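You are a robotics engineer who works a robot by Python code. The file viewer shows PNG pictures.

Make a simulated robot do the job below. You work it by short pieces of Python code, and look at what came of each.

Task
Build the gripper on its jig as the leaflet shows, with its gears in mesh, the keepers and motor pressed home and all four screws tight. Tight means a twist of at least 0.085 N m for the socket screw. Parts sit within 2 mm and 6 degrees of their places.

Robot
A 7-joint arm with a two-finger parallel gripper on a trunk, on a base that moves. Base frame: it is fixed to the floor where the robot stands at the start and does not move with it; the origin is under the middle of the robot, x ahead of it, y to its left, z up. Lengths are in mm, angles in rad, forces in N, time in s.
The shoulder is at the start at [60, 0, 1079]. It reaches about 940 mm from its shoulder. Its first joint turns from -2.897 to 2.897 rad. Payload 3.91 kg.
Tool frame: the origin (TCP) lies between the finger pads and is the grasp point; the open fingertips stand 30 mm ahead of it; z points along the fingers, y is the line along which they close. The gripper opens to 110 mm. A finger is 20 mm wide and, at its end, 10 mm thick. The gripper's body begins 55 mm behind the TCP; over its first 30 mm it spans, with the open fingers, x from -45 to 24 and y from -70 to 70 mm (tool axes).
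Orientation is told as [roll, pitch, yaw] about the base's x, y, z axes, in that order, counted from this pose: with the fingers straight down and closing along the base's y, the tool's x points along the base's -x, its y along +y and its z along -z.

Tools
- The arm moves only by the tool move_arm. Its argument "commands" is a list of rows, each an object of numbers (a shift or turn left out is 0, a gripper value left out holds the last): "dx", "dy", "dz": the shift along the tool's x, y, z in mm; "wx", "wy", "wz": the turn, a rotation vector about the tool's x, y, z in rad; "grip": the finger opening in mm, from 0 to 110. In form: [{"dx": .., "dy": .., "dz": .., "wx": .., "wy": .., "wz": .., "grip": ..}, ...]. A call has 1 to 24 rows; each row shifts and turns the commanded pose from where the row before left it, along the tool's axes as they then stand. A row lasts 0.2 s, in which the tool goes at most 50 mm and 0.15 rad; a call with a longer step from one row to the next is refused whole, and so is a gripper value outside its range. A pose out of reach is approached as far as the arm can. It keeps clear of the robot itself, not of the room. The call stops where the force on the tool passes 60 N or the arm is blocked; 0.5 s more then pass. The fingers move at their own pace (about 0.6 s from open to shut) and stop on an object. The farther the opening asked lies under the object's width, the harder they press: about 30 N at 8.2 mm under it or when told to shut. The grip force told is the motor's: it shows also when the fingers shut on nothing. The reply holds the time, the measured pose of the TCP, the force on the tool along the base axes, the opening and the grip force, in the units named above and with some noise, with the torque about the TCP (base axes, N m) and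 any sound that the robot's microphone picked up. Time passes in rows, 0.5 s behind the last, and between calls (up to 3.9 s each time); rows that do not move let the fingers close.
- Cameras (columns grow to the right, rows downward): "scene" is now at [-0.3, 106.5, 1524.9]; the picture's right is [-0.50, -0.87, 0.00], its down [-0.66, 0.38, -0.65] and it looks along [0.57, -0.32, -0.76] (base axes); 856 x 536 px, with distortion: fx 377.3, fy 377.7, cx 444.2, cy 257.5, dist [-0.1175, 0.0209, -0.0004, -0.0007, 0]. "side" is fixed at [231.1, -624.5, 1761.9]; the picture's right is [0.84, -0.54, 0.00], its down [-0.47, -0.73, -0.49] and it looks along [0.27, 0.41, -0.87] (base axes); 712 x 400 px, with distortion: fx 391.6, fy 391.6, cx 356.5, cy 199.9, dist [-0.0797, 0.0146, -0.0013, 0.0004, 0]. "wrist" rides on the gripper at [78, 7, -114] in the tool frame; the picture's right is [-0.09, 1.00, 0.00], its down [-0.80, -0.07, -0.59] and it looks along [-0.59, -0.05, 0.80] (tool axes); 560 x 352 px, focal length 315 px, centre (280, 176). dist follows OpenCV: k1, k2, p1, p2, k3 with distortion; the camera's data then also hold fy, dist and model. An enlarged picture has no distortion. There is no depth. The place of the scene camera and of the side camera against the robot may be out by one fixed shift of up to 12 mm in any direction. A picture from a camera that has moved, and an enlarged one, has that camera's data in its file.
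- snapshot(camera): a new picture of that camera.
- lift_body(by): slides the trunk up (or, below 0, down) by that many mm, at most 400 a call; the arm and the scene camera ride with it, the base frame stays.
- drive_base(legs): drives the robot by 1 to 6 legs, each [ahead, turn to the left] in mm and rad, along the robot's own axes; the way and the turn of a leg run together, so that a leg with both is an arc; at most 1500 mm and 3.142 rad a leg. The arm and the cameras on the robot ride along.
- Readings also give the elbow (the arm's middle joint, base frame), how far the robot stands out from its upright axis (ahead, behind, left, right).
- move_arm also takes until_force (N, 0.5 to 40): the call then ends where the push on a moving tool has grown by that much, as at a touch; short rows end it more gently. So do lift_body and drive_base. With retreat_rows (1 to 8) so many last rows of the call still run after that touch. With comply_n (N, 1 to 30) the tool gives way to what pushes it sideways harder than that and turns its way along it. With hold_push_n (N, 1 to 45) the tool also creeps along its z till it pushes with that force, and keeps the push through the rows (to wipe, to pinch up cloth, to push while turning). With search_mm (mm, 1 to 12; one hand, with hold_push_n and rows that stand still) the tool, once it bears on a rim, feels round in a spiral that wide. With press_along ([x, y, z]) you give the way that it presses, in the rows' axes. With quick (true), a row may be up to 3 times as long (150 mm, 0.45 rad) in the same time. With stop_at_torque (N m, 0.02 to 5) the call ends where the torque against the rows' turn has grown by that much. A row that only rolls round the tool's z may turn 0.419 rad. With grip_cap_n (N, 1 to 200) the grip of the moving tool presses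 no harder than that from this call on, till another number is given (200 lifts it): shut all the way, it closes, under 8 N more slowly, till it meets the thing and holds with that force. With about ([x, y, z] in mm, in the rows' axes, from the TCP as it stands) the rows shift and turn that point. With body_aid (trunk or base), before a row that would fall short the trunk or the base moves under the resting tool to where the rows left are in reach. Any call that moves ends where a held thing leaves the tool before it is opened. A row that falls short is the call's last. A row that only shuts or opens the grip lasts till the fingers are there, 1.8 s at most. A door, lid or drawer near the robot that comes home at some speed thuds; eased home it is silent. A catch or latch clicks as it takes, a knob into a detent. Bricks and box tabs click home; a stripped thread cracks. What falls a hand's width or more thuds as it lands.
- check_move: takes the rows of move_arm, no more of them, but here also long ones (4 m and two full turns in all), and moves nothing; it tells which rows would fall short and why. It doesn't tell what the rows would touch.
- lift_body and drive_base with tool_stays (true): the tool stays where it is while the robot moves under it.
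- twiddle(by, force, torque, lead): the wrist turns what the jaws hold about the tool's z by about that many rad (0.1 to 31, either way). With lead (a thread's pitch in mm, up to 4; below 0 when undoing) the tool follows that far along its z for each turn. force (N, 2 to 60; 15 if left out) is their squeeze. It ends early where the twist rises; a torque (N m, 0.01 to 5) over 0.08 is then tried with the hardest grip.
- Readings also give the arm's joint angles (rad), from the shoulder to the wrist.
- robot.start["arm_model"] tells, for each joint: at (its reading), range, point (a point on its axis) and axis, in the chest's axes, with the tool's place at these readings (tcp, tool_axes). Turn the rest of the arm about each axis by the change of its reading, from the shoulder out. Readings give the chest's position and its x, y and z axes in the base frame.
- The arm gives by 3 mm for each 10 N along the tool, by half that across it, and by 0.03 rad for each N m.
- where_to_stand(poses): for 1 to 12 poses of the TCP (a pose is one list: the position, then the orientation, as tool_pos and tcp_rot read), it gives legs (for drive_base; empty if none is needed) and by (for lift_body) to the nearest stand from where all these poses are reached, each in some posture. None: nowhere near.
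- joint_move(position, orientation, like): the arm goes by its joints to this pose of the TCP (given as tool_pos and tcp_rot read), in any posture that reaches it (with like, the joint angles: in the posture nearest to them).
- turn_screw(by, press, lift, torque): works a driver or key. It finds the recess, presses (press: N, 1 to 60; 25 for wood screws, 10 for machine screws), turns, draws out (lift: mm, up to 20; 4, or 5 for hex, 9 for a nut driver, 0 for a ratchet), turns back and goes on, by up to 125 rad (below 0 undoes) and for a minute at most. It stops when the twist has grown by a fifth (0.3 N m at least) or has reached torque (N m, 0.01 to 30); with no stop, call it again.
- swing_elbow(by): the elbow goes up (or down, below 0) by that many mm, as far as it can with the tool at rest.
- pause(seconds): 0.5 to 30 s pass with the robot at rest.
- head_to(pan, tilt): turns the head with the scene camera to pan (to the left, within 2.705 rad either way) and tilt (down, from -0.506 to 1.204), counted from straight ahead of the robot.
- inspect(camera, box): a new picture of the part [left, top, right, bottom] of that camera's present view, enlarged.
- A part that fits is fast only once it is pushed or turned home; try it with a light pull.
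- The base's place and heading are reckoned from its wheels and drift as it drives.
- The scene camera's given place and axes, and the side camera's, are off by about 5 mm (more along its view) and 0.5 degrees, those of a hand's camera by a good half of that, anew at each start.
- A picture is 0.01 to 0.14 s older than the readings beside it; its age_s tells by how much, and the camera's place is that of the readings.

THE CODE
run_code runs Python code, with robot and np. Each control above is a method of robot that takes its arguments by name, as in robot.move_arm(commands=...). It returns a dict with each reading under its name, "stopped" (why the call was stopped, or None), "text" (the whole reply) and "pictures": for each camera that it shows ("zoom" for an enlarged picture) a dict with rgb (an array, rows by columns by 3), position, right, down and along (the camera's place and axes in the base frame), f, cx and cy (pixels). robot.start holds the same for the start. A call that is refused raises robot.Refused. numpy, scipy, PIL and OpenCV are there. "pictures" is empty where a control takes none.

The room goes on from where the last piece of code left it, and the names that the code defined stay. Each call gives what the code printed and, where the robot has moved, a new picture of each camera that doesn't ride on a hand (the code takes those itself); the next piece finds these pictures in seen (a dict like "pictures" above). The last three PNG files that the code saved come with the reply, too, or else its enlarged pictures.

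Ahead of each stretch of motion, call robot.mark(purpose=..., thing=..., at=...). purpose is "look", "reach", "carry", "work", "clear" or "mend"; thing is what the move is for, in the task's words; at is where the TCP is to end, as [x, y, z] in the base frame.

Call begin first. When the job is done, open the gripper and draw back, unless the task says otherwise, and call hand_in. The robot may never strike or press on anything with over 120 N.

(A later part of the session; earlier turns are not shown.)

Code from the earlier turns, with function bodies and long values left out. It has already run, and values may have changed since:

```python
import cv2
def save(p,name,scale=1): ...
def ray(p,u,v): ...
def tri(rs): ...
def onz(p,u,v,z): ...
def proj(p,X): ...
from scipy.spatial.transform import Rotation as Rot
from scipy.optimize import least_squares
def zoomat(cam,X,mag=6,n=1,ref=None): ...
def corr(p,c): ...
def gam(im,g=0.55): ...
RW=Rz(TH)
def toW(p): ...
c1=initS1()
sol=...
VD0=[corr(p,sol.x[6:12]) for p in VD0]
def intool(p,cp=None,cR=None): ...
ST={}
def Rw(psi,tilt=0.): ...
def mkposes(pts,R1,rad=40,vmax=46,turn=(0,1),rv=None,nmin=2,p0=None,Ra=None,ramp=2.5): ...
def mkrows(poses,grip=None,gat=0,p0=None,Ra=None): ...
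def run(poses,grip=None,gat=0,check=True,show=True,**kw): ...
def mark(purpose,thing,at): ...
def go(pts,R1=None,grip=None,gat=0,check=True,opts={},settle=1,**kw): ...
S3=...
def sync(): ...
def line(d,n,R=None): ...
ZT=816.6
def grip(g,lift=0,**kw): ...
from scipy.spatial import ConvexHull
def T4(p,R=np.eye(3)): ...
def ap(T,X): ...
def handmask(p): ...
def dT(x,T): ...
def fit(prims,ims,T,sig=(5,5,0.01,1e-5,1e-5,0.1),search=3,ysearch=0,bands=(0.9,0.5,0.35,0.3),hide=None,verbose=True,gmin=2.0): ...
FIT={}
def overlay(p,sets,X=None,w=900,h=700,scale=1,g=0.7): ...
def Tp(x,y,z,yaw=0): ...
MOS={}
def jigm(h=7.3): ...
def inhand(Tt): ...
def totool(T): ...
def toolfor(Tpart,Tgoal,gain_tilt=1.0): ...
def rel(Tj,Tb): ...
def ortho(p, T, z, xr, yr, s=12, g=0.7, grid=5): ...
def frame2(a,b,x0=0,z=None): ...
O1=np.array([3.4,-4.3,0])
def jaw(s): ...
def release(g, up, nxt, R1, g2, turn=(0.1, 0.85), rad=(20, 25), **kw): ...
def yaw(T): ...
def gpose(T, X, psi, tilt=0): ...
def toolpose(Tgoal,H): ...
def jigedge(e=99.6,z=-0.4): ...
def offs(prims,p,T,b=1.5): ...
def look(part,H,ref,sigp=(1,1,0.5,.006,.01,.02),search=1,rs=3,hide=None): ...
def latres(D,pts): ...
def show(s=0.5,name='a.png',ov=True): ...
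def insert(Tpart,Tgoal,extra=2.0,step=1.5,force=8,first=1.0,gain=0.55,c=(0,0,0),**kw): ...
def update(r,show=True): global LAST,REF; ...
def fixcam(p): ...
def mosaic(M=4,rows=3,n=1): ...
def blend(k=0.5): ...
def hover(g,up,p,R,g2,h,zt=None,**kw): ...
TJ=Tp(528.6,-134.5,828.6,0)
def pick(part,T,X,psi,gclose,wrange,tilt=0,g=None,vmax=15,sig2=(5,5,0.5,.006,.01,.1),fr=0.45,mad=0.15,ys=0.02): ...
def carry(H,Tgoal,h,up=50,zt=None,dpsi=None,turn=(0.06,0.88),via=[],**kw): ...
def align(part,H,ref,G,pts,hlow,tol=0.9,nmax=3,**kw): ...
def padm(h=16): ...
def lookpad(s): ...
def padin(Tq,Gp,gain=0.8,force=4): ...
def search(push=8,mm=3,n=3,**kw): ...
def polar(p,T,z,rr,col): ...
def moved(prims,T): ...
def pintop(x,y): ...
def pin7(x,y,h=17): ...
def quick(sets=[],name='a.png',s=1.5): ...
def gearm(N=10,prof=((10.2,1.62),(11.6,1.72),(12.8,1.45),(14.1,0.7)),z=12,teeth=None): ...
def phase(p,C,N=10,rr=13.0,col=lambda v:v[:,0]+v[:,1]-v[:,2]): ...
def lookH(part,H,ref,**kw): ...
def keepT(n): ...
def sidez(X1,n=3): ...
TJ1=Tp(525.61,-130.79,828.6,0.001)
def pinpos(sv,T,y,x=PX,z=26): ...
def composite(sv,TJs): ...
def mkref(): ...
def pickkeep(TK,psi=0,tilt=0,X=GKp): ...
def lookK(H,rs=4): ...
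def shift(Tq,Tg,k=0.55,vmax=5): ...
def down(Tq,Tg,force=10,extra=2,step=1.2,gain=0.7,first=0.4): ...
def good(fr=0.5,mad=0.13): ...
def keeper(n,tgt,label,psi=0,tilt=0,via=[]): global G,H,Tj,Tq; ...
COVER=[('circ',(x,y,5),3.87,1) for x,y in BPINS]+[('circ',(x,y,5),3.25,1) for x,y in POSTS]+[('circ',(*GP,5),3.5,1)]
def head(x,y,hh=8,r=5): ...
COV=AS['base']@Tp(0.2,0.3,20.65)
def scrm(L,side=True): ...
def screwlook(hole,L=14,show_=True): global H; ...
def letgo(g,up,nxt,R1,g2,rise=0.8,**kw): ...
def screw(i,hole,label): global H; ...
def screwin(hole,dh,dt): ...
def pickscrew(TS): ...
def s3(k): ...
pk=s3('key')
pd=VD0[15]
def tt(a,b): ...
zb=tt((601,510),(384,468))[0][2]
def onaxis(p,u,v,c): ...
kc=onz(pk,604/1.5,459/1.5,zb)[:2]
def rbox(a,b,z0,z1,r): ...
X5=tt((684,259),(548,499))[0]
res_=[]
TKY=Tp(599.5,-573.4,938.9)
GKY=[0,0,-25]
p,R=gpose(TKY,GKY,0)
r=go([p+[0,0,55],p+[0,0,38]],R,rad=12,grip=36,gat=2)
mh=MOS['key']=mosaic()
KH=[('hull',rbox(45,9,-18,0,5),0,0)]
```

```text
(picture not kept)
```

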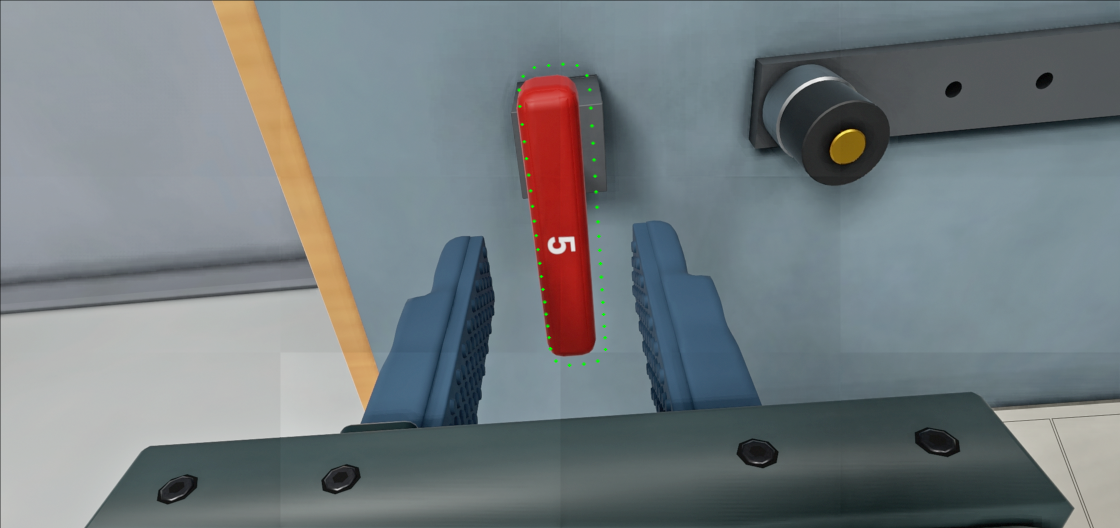

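```python
save(overlay(MOS['key'],[],None,1400,660,0.625),'a.png')
```

```text
at 274 s; pictures: a.png
```

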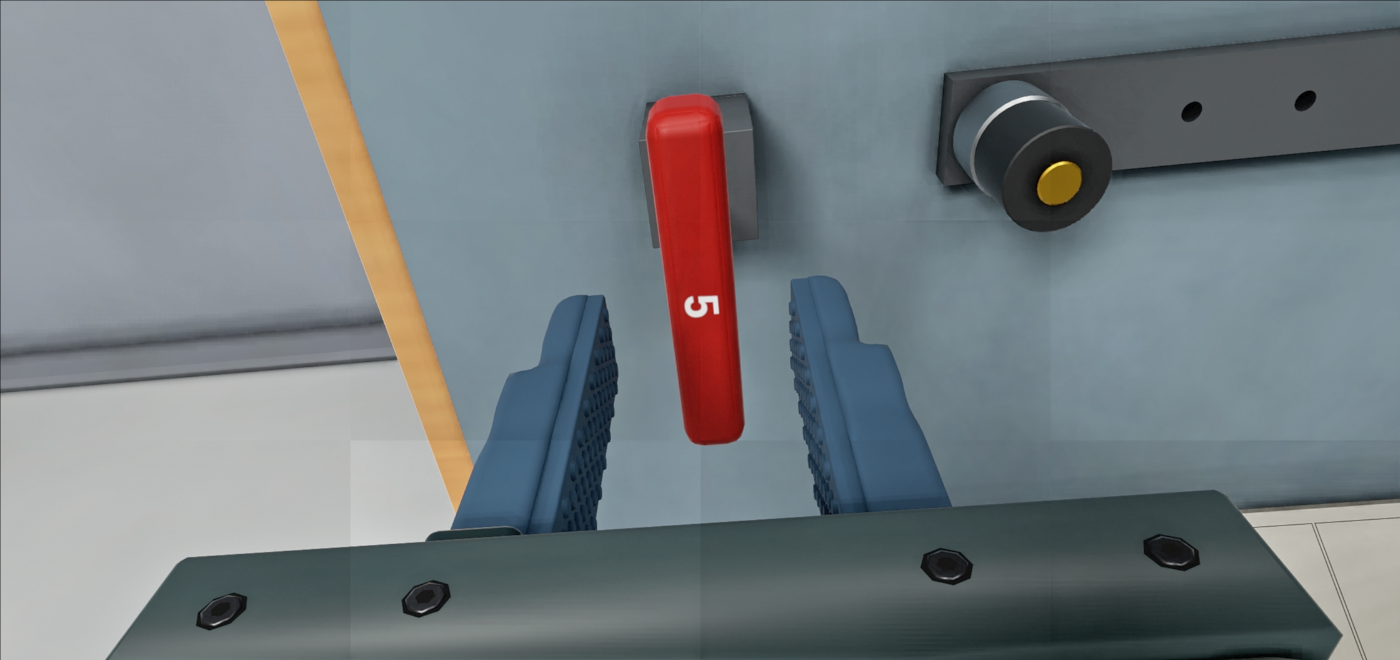

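```python
ps_=sidez([596,-570,920],3)
sc_=toW(zoomat('scene',RW.T@np.array([599,-573,910.]),6,3))
print(sc_['position'],ps_['position'])
a=gam(ps_['rgb'],0.7);b=gam(sc_['rgb'],0.7);print(a.shape,b.shape)
save(a,'a.png',1.3);save(b,'b.png',1.2)
```

```text
[ 155.34  116.91 1500.7 ] [ 375.1  -541.9  1764.85]
(398, 712, 3) (537, 856, 3)
at 274 s; pictures: a.png, b.png
```

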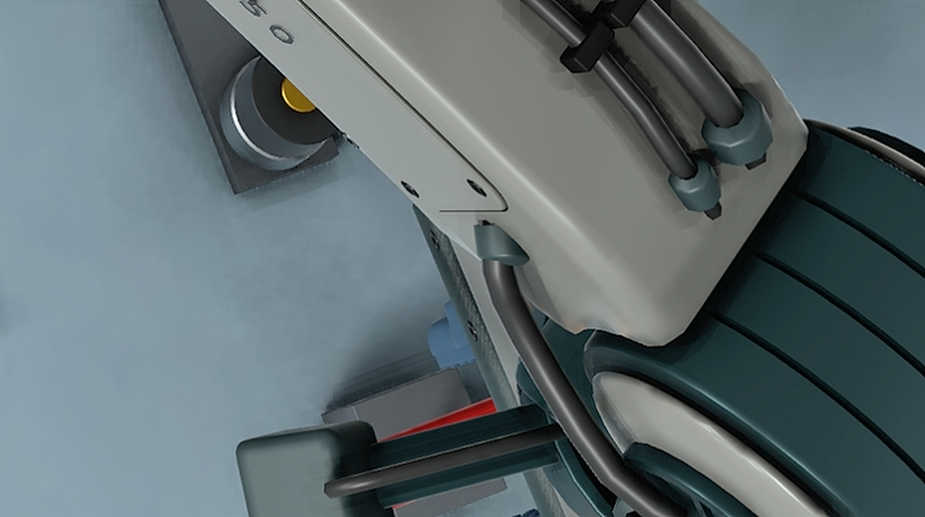

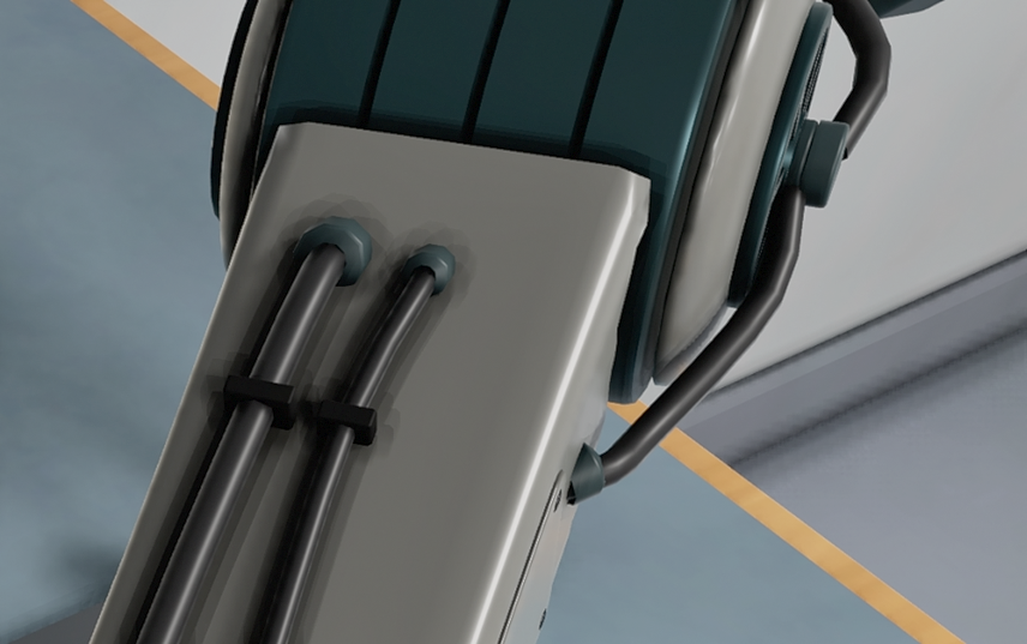

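```python
def redcont(p,thr=0.5):
    im=cv2.GaussianBlur(p['rgb'].astype(np.float32),(0,0),1.0);rd=(im[...,0]-0.5*(im[...,1]+im[...,2]))/(im.sum(-1)/3+12)
    m=(rd>thr).astype(np.uint8);n,lab,st,_=cv2.connectedComponentsWithStats(m);k=1+np.argmax(st[1:,4]);m=(lab==k).astype(np.uint8)
    c=max(cv2.findContours(m,cv2.RETR_EXTERNAL,cv2.CHAIN_APPROX_NONE)[0],key=len)[:,0].astype(float)+0.5
    return c,rd
def hulld(p,P,c):
    u=proj(p,P);eq=ConvexHull(u).equations;return (c@eq[:,:2].T+eq[:,2]).max(1)
def sph(n=300):
    S=Rot.random(n,random_state=1).apply([0,0,1]);an=np.linspace(0,2*np.pi,48,endpoint=False)
    return np.vstack([S,np.c_[np.cos(an),np.sin(an),0*an],np.c_[0*an,np.cos(an),np.sin(an)],np.c_[np.cos(an),0*an,np.sin(an)]])
SPH=sph()
def rb(a,b,h,r): return np.vstack([np.array([x*(a-r),y*(b-r),z])+r*SPH for x in(-1,1) for y in(-1,1) for z in(-h+r,-r)])
mk=MOS['key'];c,rd=redcont(mk,0.55);c=c[::4]
def f(x):
    T=Tp(x[0],x[1],938.9,x[2]);return np.r_[hulld(mk,ap(T,rb(*x[3:7])),c),(x[5]-18)/0.2]
s=least_squares(f,[599.5,-574,0,42,7.5,18,4],loss='soft_l1');print(np.round(s.x,3).tolist(),np.median(abs(s.fun)))
x=s.x;KH=[('hull',rb(*x[3:7]),0,0)];TK1=Tp(x[0],x[1],938.9,x[2])
save(overlay(mk,[(KH,TK1)],ap(TK1,[0,0,-9]),600,900,1.3),'a.png')
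```

```text
[598.727, -575.328, 0.001, 41.673, 7.771, 17.924, 4.841] 0.509375366537995
at 274 s; pictures: a.png
```

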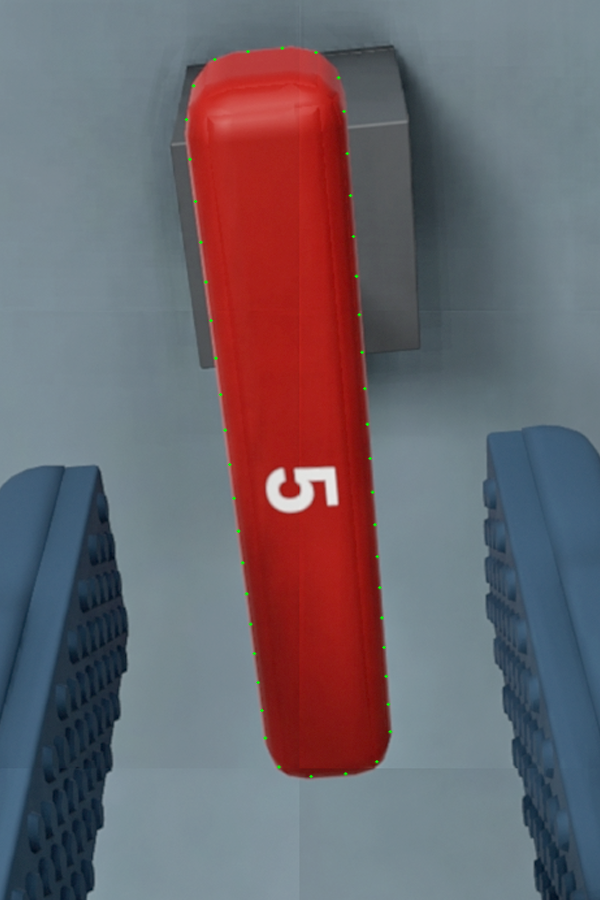

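```python
u0,v0=proj(mk,ap(TK1,[0,0,-9]))
def back(x,y): return (x-300)/1.3+u0,(y-450)/1.3+v0
for nm,(x_,y_) in dict(nl=(171,147),nr=(408,121),fl=(200,368),fr=(420,349)).items():
    print(nm,[np.round(onz(mk,*back(x_,y_),z),2) for z in (861,)])
for nm,(x_,y_) in dict(bl=(188,65),br=(394,46)).items():
    print(nm,onz(mk,*back(x_,y_),ZT))
im=ortho(mk,Tp(599,-574,0),861,(-30,30),(-30,30),14);save(im,'a.png')
```

```text
nl [array([ 583.13, -592.23,  861.  ])]
nr [array([ 582.69, -558.55,  861.  ])]
fl [array([ 616.3 , -592.36,  861.  ])]
fr [array([ 616.37, -558.49,  861.  ])]
bl [ 582.57 -592.16  816.6 ]
br [ 582.77 -558.44  816.6 ]
at 274 s; pictures: a.png
```

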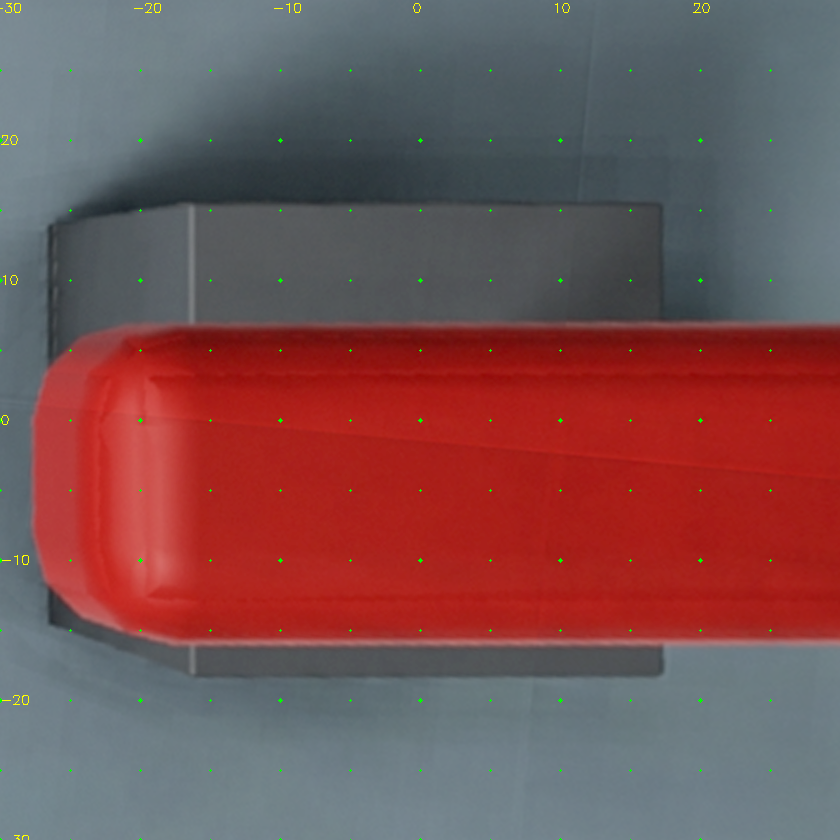

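```python
KH=[('hull',rb(42.05,7.85,18,4.9),0,0)];KHP=rb(42.05,7.85,18,4.9)
STAND=np.array([599.5,-575.4,861.]);TKY=Tp(599.5,-575.4,937.4)
STANDP=[('poly',[(16.8,-16.8,0),(16.8,16.8,0),(-16.8,16.8,0)],1.5,0),('poly',[(-16.8,-16.8,0),(16.8,-16.8,0)],1.5,0)]
def fitkey(p,T0,sig=(5,5,5,.003,.003,.05),thr=0.55):
    c,rd=redcont(p,thr);m=handmask(p);m=cv2.dilate(m,np.ones((9,9),np.uint8));c=c[m[c[:,1].astype(int),c[:,0].astype(int)]==0][::3]
    c=c[(c[:,1]>3)&(c[:,1]<p['rgb'].shape[0]-3)]
    sig=np.array(sig)
    s=least_squares(lambda x:np.r_[hulld(p,ap(dT(x,T0),KHP),c)*0.5,x/sig*0.7],np.zeros(6),loss='soft_l1',x_scale=[1,1,1,.01,.01,.01],f_scale=0.7)
    T=dT(s.x,T0);print('  key',T[:3,3],np.round(Rot.from_matrix(T[:3,:3]).as_euler('xyz'),4).tolist(),'n',len(c),'mad px %.2f'%np.median(abs(s.fun[:-6]*2)));return T
fitkey(MOS['key'],TKY)
pg=np.array([599.5,-575.4,933.4]);mark('reach','T-handle hex key',pg)
blend(0.4)
r=go([pg+[0.6,0,0]],Rw(0),vmax=18)
mh=mosaic();Tk=fitkey(mh,TKY);print('in tool',totool(Tk)[:3,3])
save(overlay(mh,[(KH,Tk),(STANDP,Tp(*STAND))],None,1400,660,0.625),'a.png')
```

```text
key [ 599.43 -575.39  937.62] [-0.0006, 0.0047, 0.0011] n 417 mad px 0.50
t275.3 p=[ 597.1 -575.6  935.2] rpy=[-0.0, -0.0, -0.005] F=[ 0.4 -1.4  0.5] T=[0.   0.   0.02] open 36.4 gf 0 | err [-3.  -0.2  1.8] [-0. -0. -5.]
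  key [ 599.8  -575.17  937.06] [-0.0014, 0.0371, -0.0013] n 405 mad px 0.31
in tool [-2.68  0.48 -1.82]
at 275 s; pictures: scene, side, n.png, a.png
```

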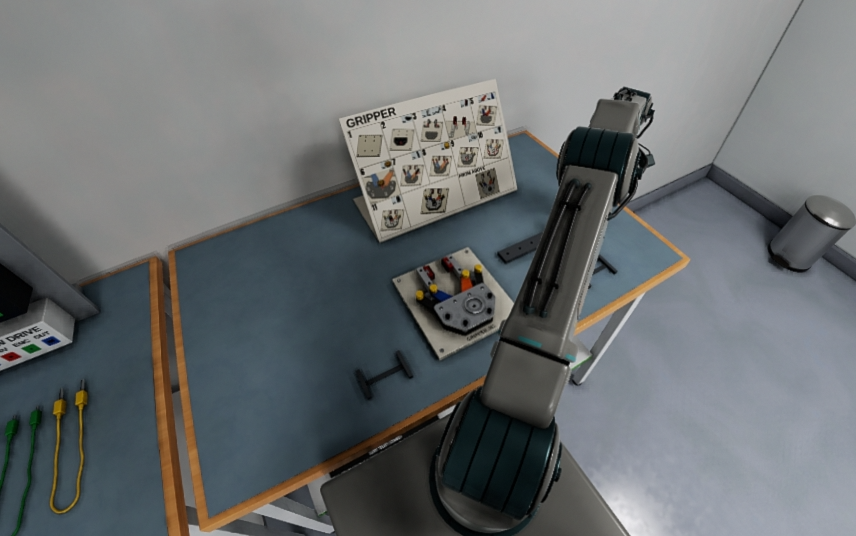

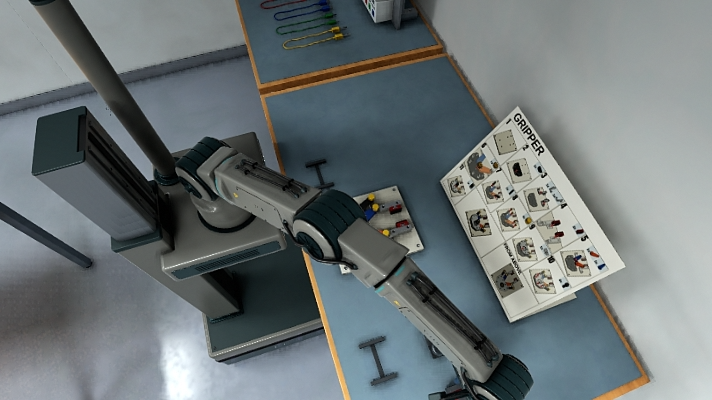

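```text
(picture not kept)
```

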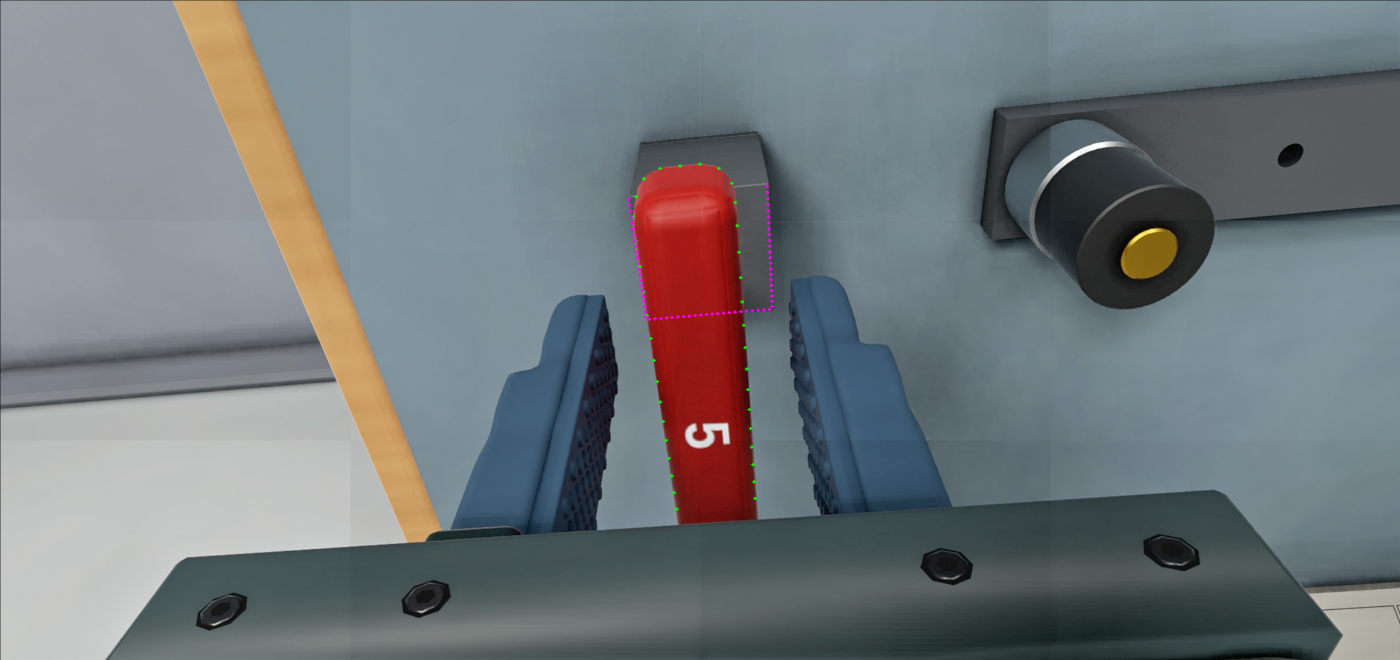

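```python
def fitkey(p,T0,sig=(5,5,5,.003,.003,.05),thr=0.55):
    c,rd=redcont(p,thr);m=handmask(p);m=cv2.dilate(m,np.ones((25,25),np.uint8));c=c[m[c[:,1].astype(int),c[:,0].astype(int)]==0][::3]
    c=c[(c[:,1]>3)&(c[:,1]<p['rgb'].shape[0]-3)]
    sig=np.array(sig)
    def f(x):
        e=hulld(p,ap(dT(x,T0),KHP),c)/0.8;return np.r_[np.sign(e)*np.sqrt(np.log1p(e*e))*0.4,x/sig]
    s=least_squares(lambda x:np.r_[hulld(p,ap(dT(x,T0),KHP),c)*0.2,x/sig],np.zeros(6),x_scale=[1,1,1,.01,.01,.01])
    s=least_squares(f,s.x,x_scale=[1,1,1,.01,.01,.01])
    T=dT(s.x,T0);print('  key',T[:3,3],np.round(Rot.from_matrix(T[:3,:3]).as_euler('xyz'),4).tolist(),'n',len(c),'mad px %.2f'%np.median(abs(hulld(p,ap(T,KHP),c))));return T
Tk=fitkey(mh,TKY);MOS['key2']=mh
r=go([ST['cp']+[2.0,0,-0.6]],Rw(0),vmax=3,check=False)
mh=mosaic();Tk=fitkey(mh,TKY);print('in tool',totool(Tk)[:3,3])
```

```text
key [ 599.54 -575.17  937.74] [-0.0004, 0.0018, -0.0005] n 399 mad px 0.42
t276.2 p=[ 600.7 -576.4  935.1] rpy=[-0.001, -0.0, -0.005] F=[-0.3  0.1 -0.3] T=[0.02 0.01 0.05] open 36.4 gf 0 | err [-1.4 -1.   2.3] [-1. -0. -5.]
  key [ 599.1  -574.92  938.76] [-0.0001, 0.0024, 0.0003] n 426 mad px 0.50
in tool [ 1.57  1.52 -3.67]
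at 276 s; pictures: scene, side, n.png
```

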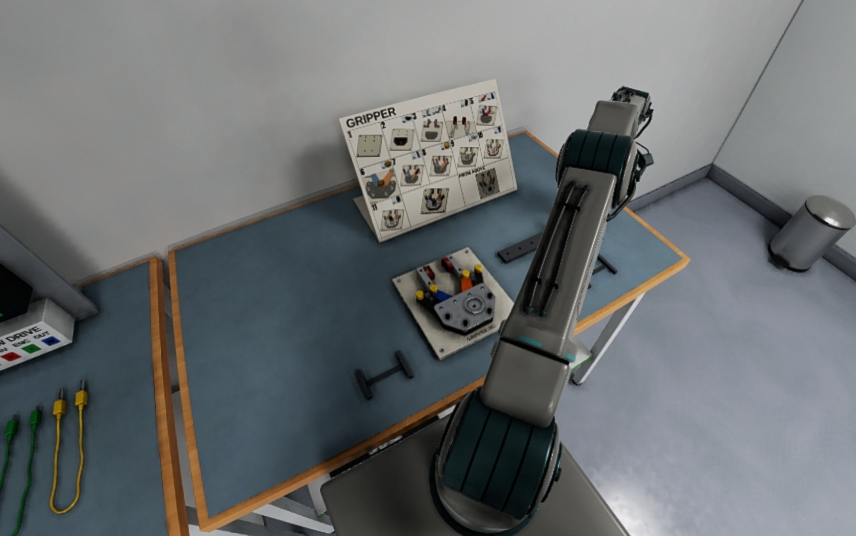

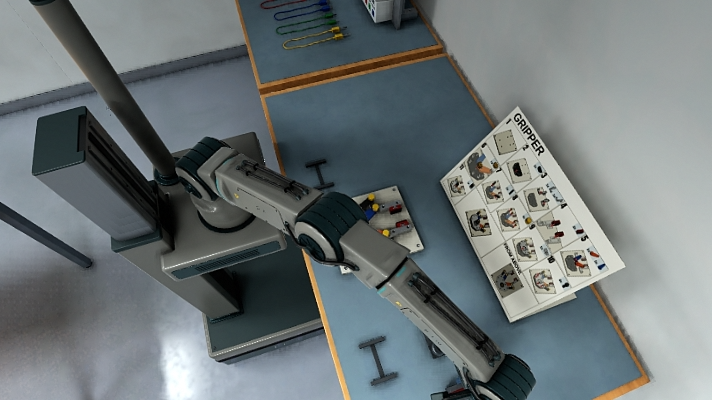

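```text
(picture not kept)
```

```python
ps=line([-1.2,1.0,0],1);rows=mkrows(ps);ST['cp']=ps[-1][0]
r=update(robot.move_arm(commands=rows+[dict(grip=0.0)],grip_cap_n=200))
mh=mosaic();MOS['key3']=mh;Tk=fitkey(mh,TKY,sig=(5,5,.7,.003,.003,.05));print('in tool',totool(Tk)[:3,3])
save(overlay(mh,[(KH,Tk),(STANDP,Tp(*STAND))],None,1400,660,0.625),'a.png')
```

```text
t276.9 p=[ 600.2 -576.1  934.4] rpy=[-0.0, -0.0, -0.006] F=[-0.9 -0.1  1.8] T=[ 0.01 -0.02 -0.02] open 15.3 gf 30 | err [-0.7 -1.7  1.6] [-0. -0. -6.]
  key [ 599.5  -576.53  938.73] [0.0005, 0.0008, -0.008] n 160 mad px 0.41
in tool [ 0.72 -0.45 -4.3 ]
at 277 s; pictures: scene, side, n.png, a.png
```

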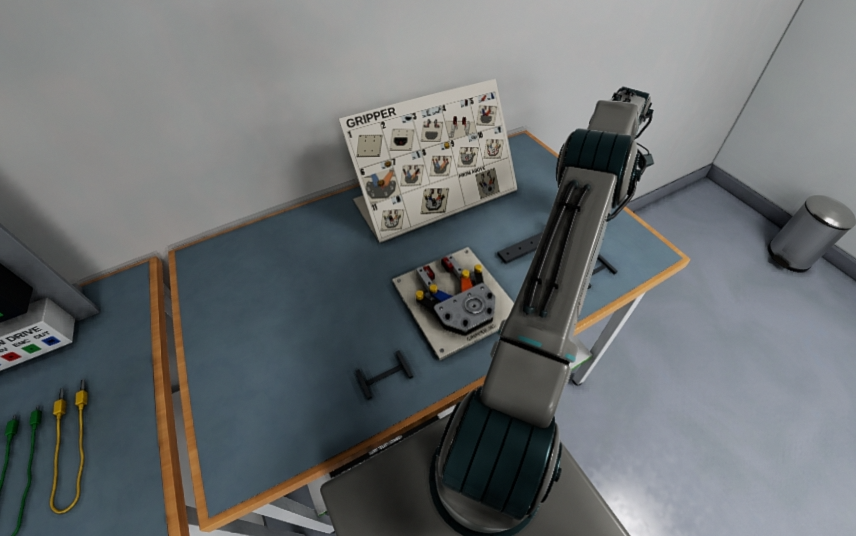

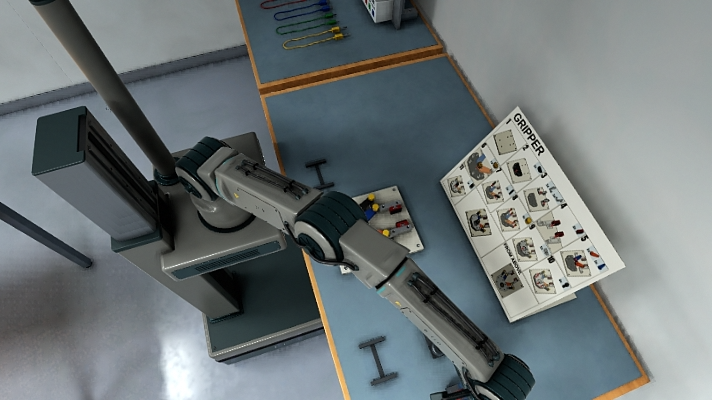

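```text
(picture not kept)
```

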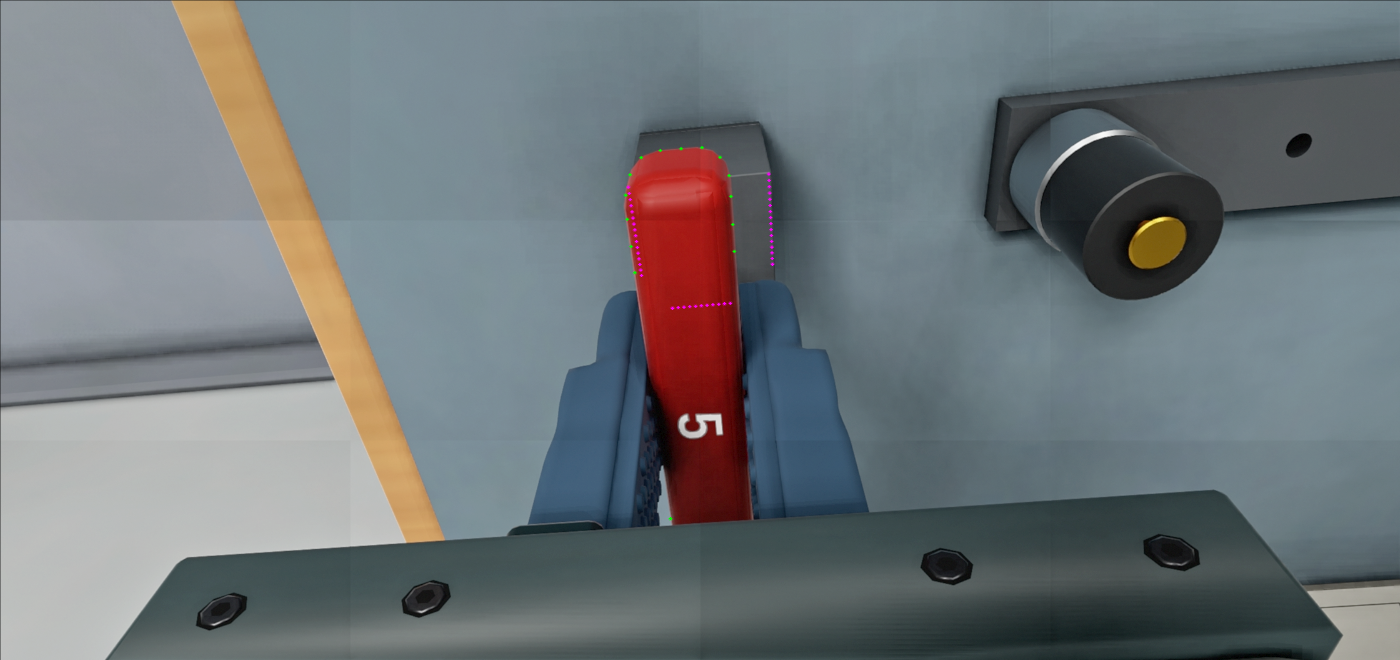

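```python
PKEY=(ST['p'].copy(),ST['R'].copy());HK=totool(Tk)
SCW=[ap(TJ@COV,[x,y,5]) for x,y in((-28,-50),(-58,-28),(-58,28),(-28,50))];print(np.round(SCW,1))
PSK=-1.27
mark('carry','T-handle hex key',np.r_[SCW[0][:2],985])
blend(0.5);c=ST['cp'].copy()
ps1=[(c+[0,0,z],ST['cR']) for z in (4,14,30,46)]
ps2=mkposes([c+[0,0,72],np.array([570,-500,1045.]),np.r_[SCW[0][:2],1062]],Rw(PSK),rad=[14,60],turn=(0.08,0.95),p0=c+[0,0,46],ramp=1.5)
print(len(ps2))
r=run(ps1+ps2+[ps2[-1]])
mh=mosaic();Tk2=fitkey(mh,inhand(HK),sig=(5,5,.7,.003,.003,.05));print('in tool',totool(Tk2)[:3,3],HK[:3,3])
ps_=sidez(ST['p']-[0,0,85]-O1,3)
save(gam(ps_['rgb'],0.7),'a.png',1.5);save(overlay(mh,[],None,1400,660,0.625),'b.png')
```

```text
[[ 501.  -184.1  854.3]
 [ 470.8 -162.4  854.3]
 [ 470.3 -106.4  854.3]
 [ 500.1  -84.1  854.3]]
12
t280.5 p=[ 498.7 -184.6 1064.2] rpy=[0.001, -0.003, -1.269] F=[-0.4 -1.  -0.7] T=[-0.04  0.01 -0.01] open 15.3 gf 30 | err [-2.3 -0.5  2.2] [-2. -2.  1.]
  key [ 495.1  -185.14 1068.1 ] [0.002, -0.002, -1.3596] n 277 mad px 2.62
in tool [ 0.58 -3.6  -3.88] [ 0.72 -0.45 -4.3 ]
at 281 s; pictures: scene, side, n.png, a.png, b.png
```

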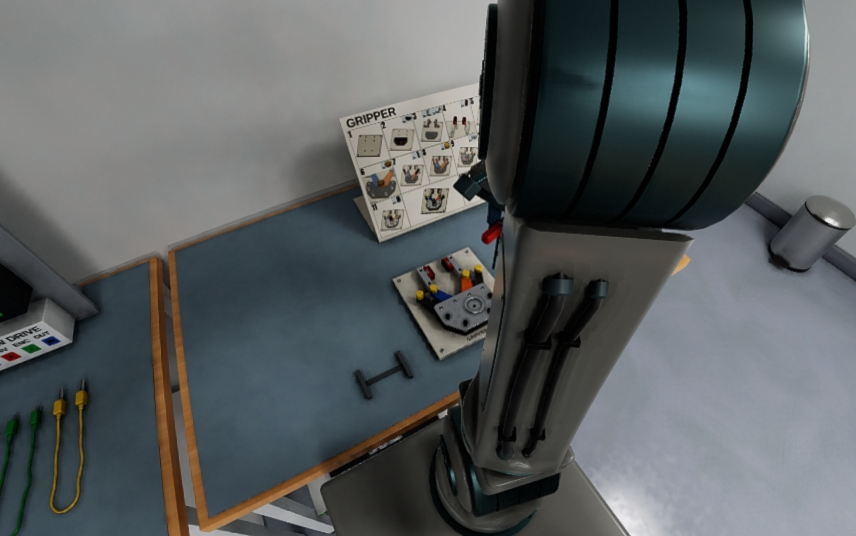

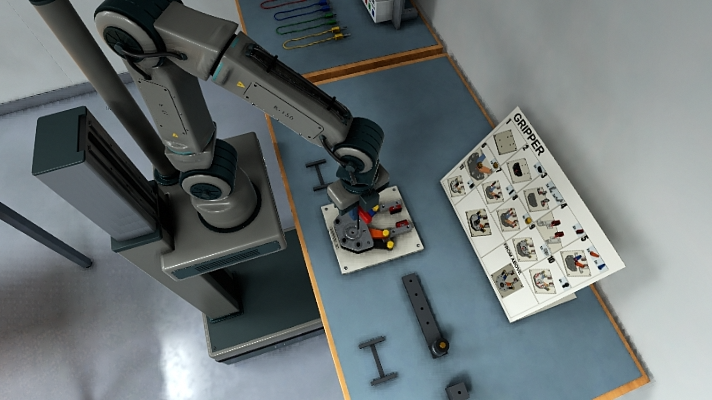

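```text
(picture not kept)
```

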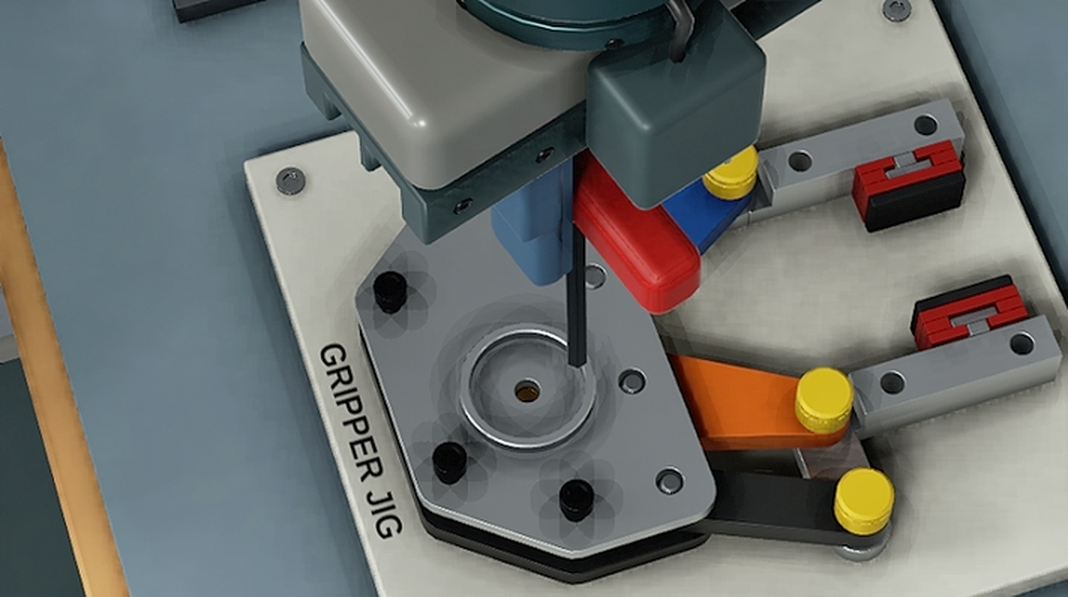

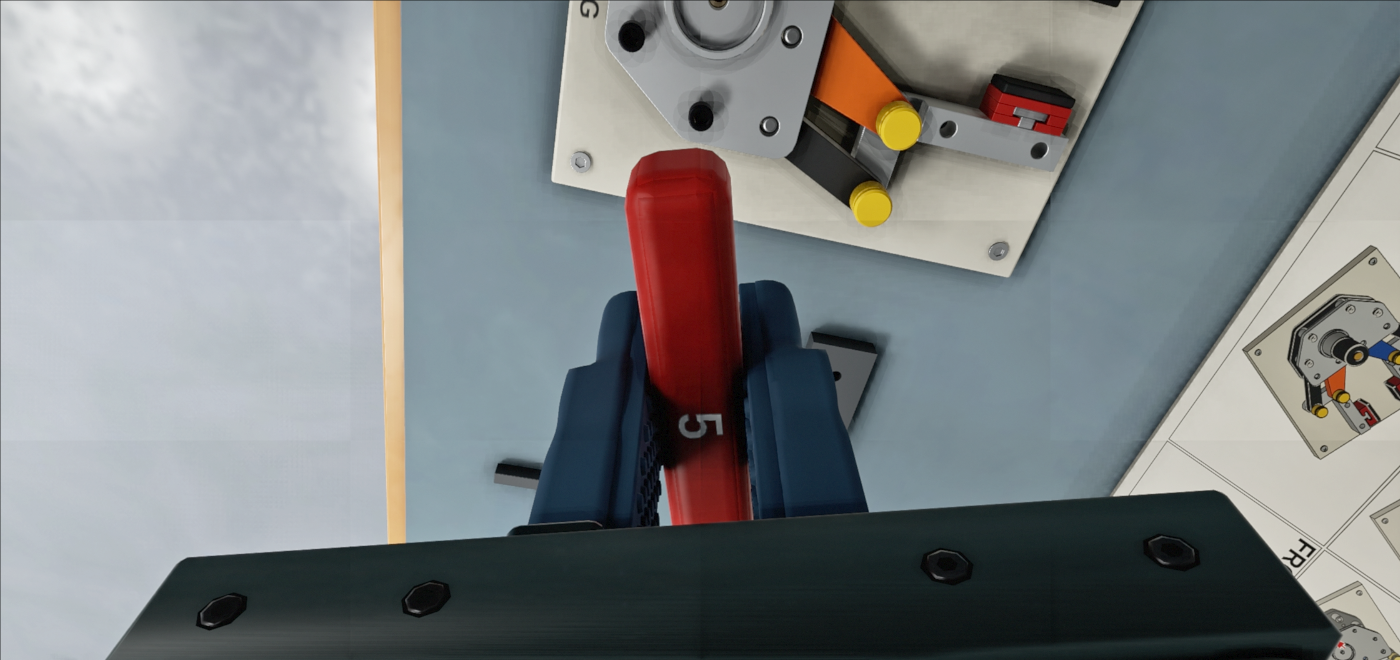

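```python
def shiftcam(p,d):
    q=dict(p);q['position']=np.array(p['position'])+d;return q
Xt=ST['p']-[0,0,110]
sd=shiftcam(sidez(Xt-O1+[0,0,-20],4),np.array([3.2,-3.7,0]))
sc=toW(zoomat('scene',RW.T@(Xt+[0,0,-20]),6,4))
TC0=TJ@COV
for nm,p in (('side',sd),('scene',sc)):
    Tc_=fit(COVER,p,TC0,sig=(15,15,0.01,1e-4,1e-4,.01),search=10 if nm=='scene' else 3,bands=(1.2,.8,.6))
    p['position']=p['position']-(Tc_[:3,3]-TC0[:3,3])
SHAFT=[('poly',[(0,0,z) for z in (40,110)],10,0)]
a=overlay(sd,[(COVER,TC0),(SHAFT,T4(ST['p'],ST['R']))],Xt,800,800,3.0);b=overlay(sc,[(COVER,TC0),(SHAFT,T4(ST['p'],ST['R']))],Xt,800,800,2.0)
save(np.hstack([a,b]),'a.png')
```

```text
fit [ 528.45 -135.11  849.25] rpy [0.0, -0.0, 0.0085] n 237/360 mad 0.072 sd [0.02 0.03 0.01 0.1  0.1  0.63]
  fit [ 526.18 -131.49  849.25] rpy [0.0, 0.0, 0.014] n 245/298 mad 0.105 sd [0.03 0.03 0.01 0.1  0.1  0.68]
at 281 s; pictures: a.png
```

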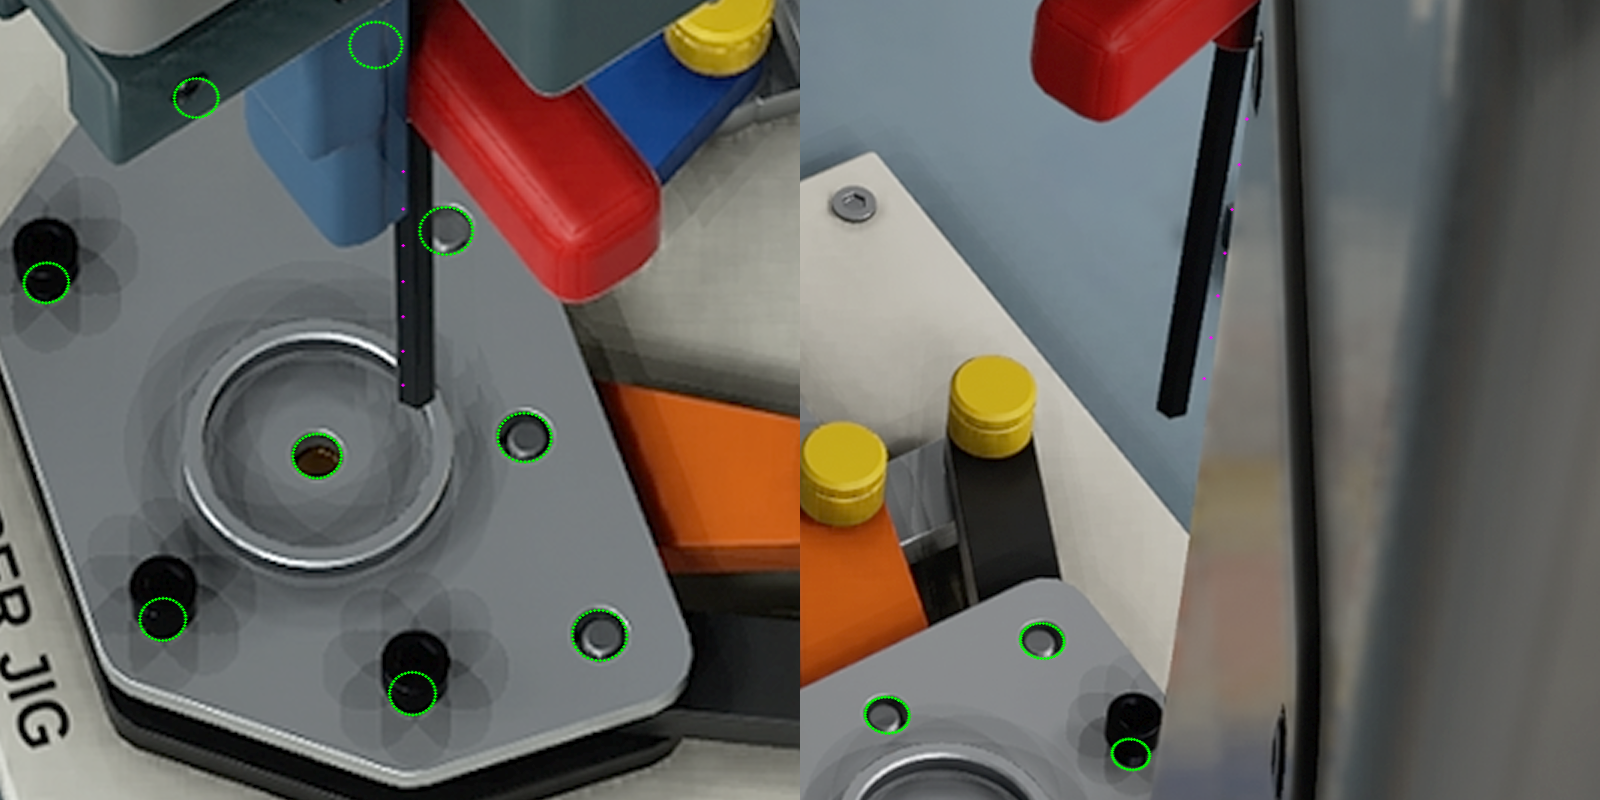

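```python
CREF=COVER+moved(jigedge(),np.linalg.inv(COV))
def handlemask(p,HK):
    m=np.zeros(p['rgb'].shape[:2],np.uint8);u=proj(intool(p),ap(HK,KHP));cv2.fillConvexPoly(m,np.round(u[ConvexHull(u).vertices]).astype(np.int32),1);return cv2.dilate(m,np.ones((15,15),np.uint8))
Tcw=fit(CREF,mh,TC0,sig=(5,5,1,.004,.004,.005),search=4,hide=handlemask(mh,HK))
print('cover seen - nominal',Tcw[:3,3]-TC0[:3,3])
def bk(p,X,x,y,w,h,s):
    u,v=proj(p,X);return (x-w/2)/s+u,(y-h/2)/s+v
ra=ray(sd,*bk(sd,Xt,416.5,392,800,800,3.0));rb_=ray(sc,*bk(sc,Xt,1172.5-800,405,800,800,2.0))
X,e=tri([ra,rb_]);print(X,e,'in tool',totool(Tp(*X))[:3,3])
print(sd['position'],sc['position'])
save(overlay(mh,[(CREF,Tcw)],ap(TC0,[0,-40,0]),1400,660,1.2),'a.png')
```

```text
fit [ 526.08 -135.64  850.66] rpy [0.0135, -0.0029, 0.0125] n 211/260 mad 0.065 sd [0.03 0.03 0.16 1.03 0.71 0.5 ]
cover seen - nominal [-2.48 -1.77  1.41]
[ 501.94 -182.38  950.52] [np.float64(0.3316263110554424), np.float64(0.33162631105543294)] in tool [  1.54   3.59 113.71]
[ 378.42 -544.36 1764.85] [ 157.5   114.99 1500.7 ]
at 281 s; pictures: a.png
```

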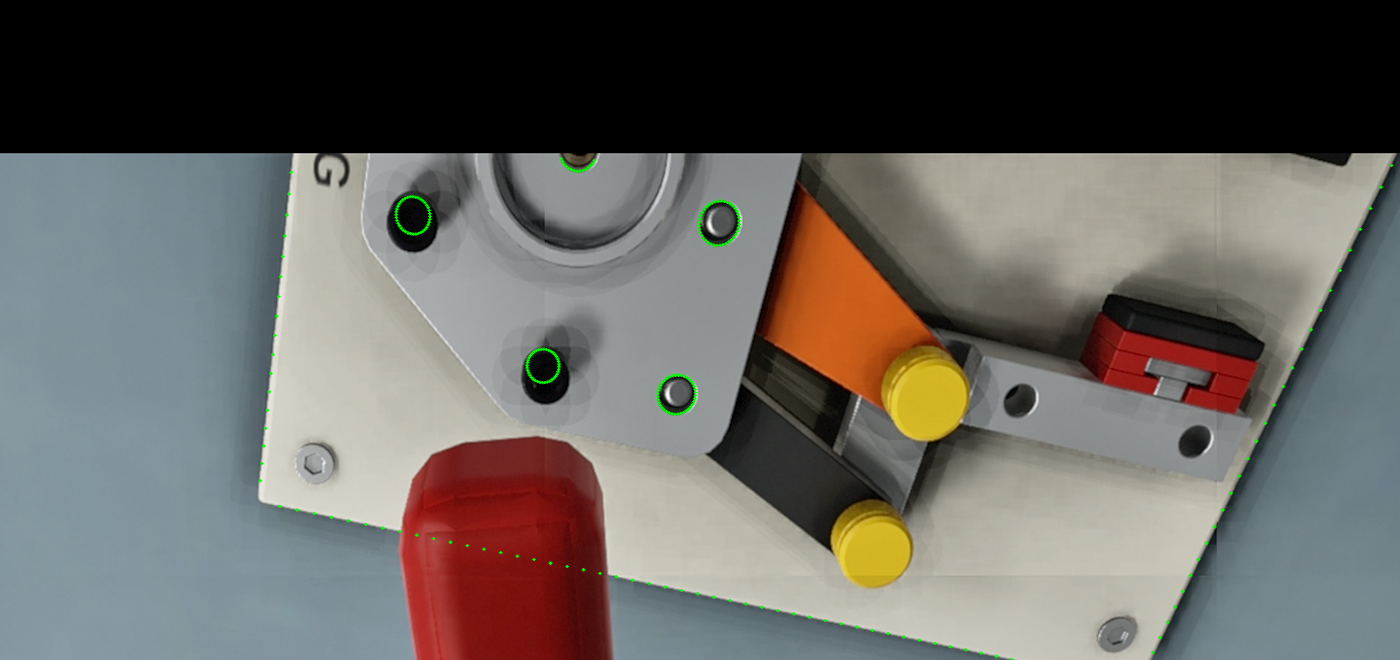

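```python
KT=np.array([0.6,0.3,113.0])
mark('reach','first screw',np.r_[SCW[0][:2],988])
r=robot.lift_body(by=-73);ST['cp']=ST['cp']+[0,0,-73];update(r)
def keylook(i,showit=True,useSc=True):
    global mh,sd,sc,Tcw,Xt
    mh=mosaic();Tcw=fit(CREF,mh,TC0,sig=(5,5,1,.003,.003,.005),search=4,hide=handlemask(mh,HK),verbose=False)
    hx=[(-28,-50),(-58,-28),(-58,28),(-28,50)][i];S_=ap(Tcw,[*hx,5]);tip=ST['p']+ST['R']@KT
    print('  wrist: n %d mad %.2f cover off'%(len(FIT['e']),np.median(abs(FIT['e']))),Tcw[:3,3]-TC0[:3,3],np.round(Rot.from_matrix(Tcw[:3,:3]).as_euler('xyz')*1e3),'tip - hole',tip-S_)
    Xt=SCW[i]+[0,0,15]
    sd=shiftcam(sidez(Xt-O1+[0,10,0],4),np.array([3.3,-3.0,0]));sc=toW(zoomat('scene',RW.T@Xt,6,4))
    for nm,p in (('side',sd),('scene',sc)):
        try:
            Tc_=fit(COVER,p,TC0,sig=(15,15,0.01,1e-4,1e-4,.003),search=8 if nm=='scene' else 3,bands=(1.2,.8,.6),verbose=False);print('  ',nm,Tc_[:3,3]-TC0[:3,3],len(FIT['e']))
            p['position']=p['position']-(Tc_[:3,3]-TC0[:3,3])
        except Exception as e: print(nm,e)
    Tt=TC0@np.linalg.inv(Tcw)@T4(ST['p'],ST['R'])
    K=[('rev',KT,[(2.7,0),(2.7,-25)],1)]
    if showit: save(np.hstack([overlay(sd,[(COVER,TC0),(K,Tt)],Xt,700,700,5.0,g=.5),overlay(sc,[(COVER,TC0),(K,Tt)],Xt,700,700,4.0,g=.5)]),'a.png')
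    return tip-S_
d=keylook(0)
```

```text
t282.0 p=[ 499.3 -184.2  991.7] rpy=[0.001, -0.002, -1.267] F=[-0.3 -0.9 -0.5] T=[-0.03  0.   -0.03] open 15.3 gf 30 | err [-1.8 -0.1  2.7] [-1. -2.  3.]
  wrist: n 221 mad 0.07 cover off [-1.85 -1.51 -0.01] [ 8.  0. 15.] tip - hole [ 0.07  2.11 24.81]
   side [ 0.04 -0.48  0.  ] 149
   scene [-1.07  1.78  0.  ] 291
at 282 s; pictures: scene, side, n.png, a.png
```

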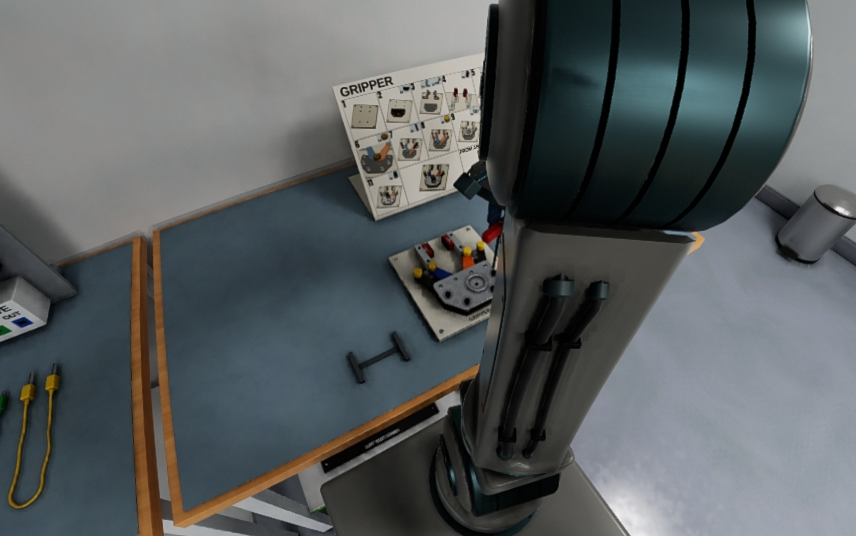

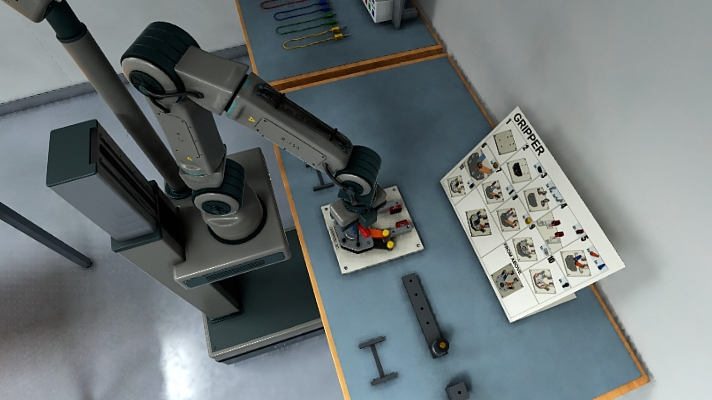

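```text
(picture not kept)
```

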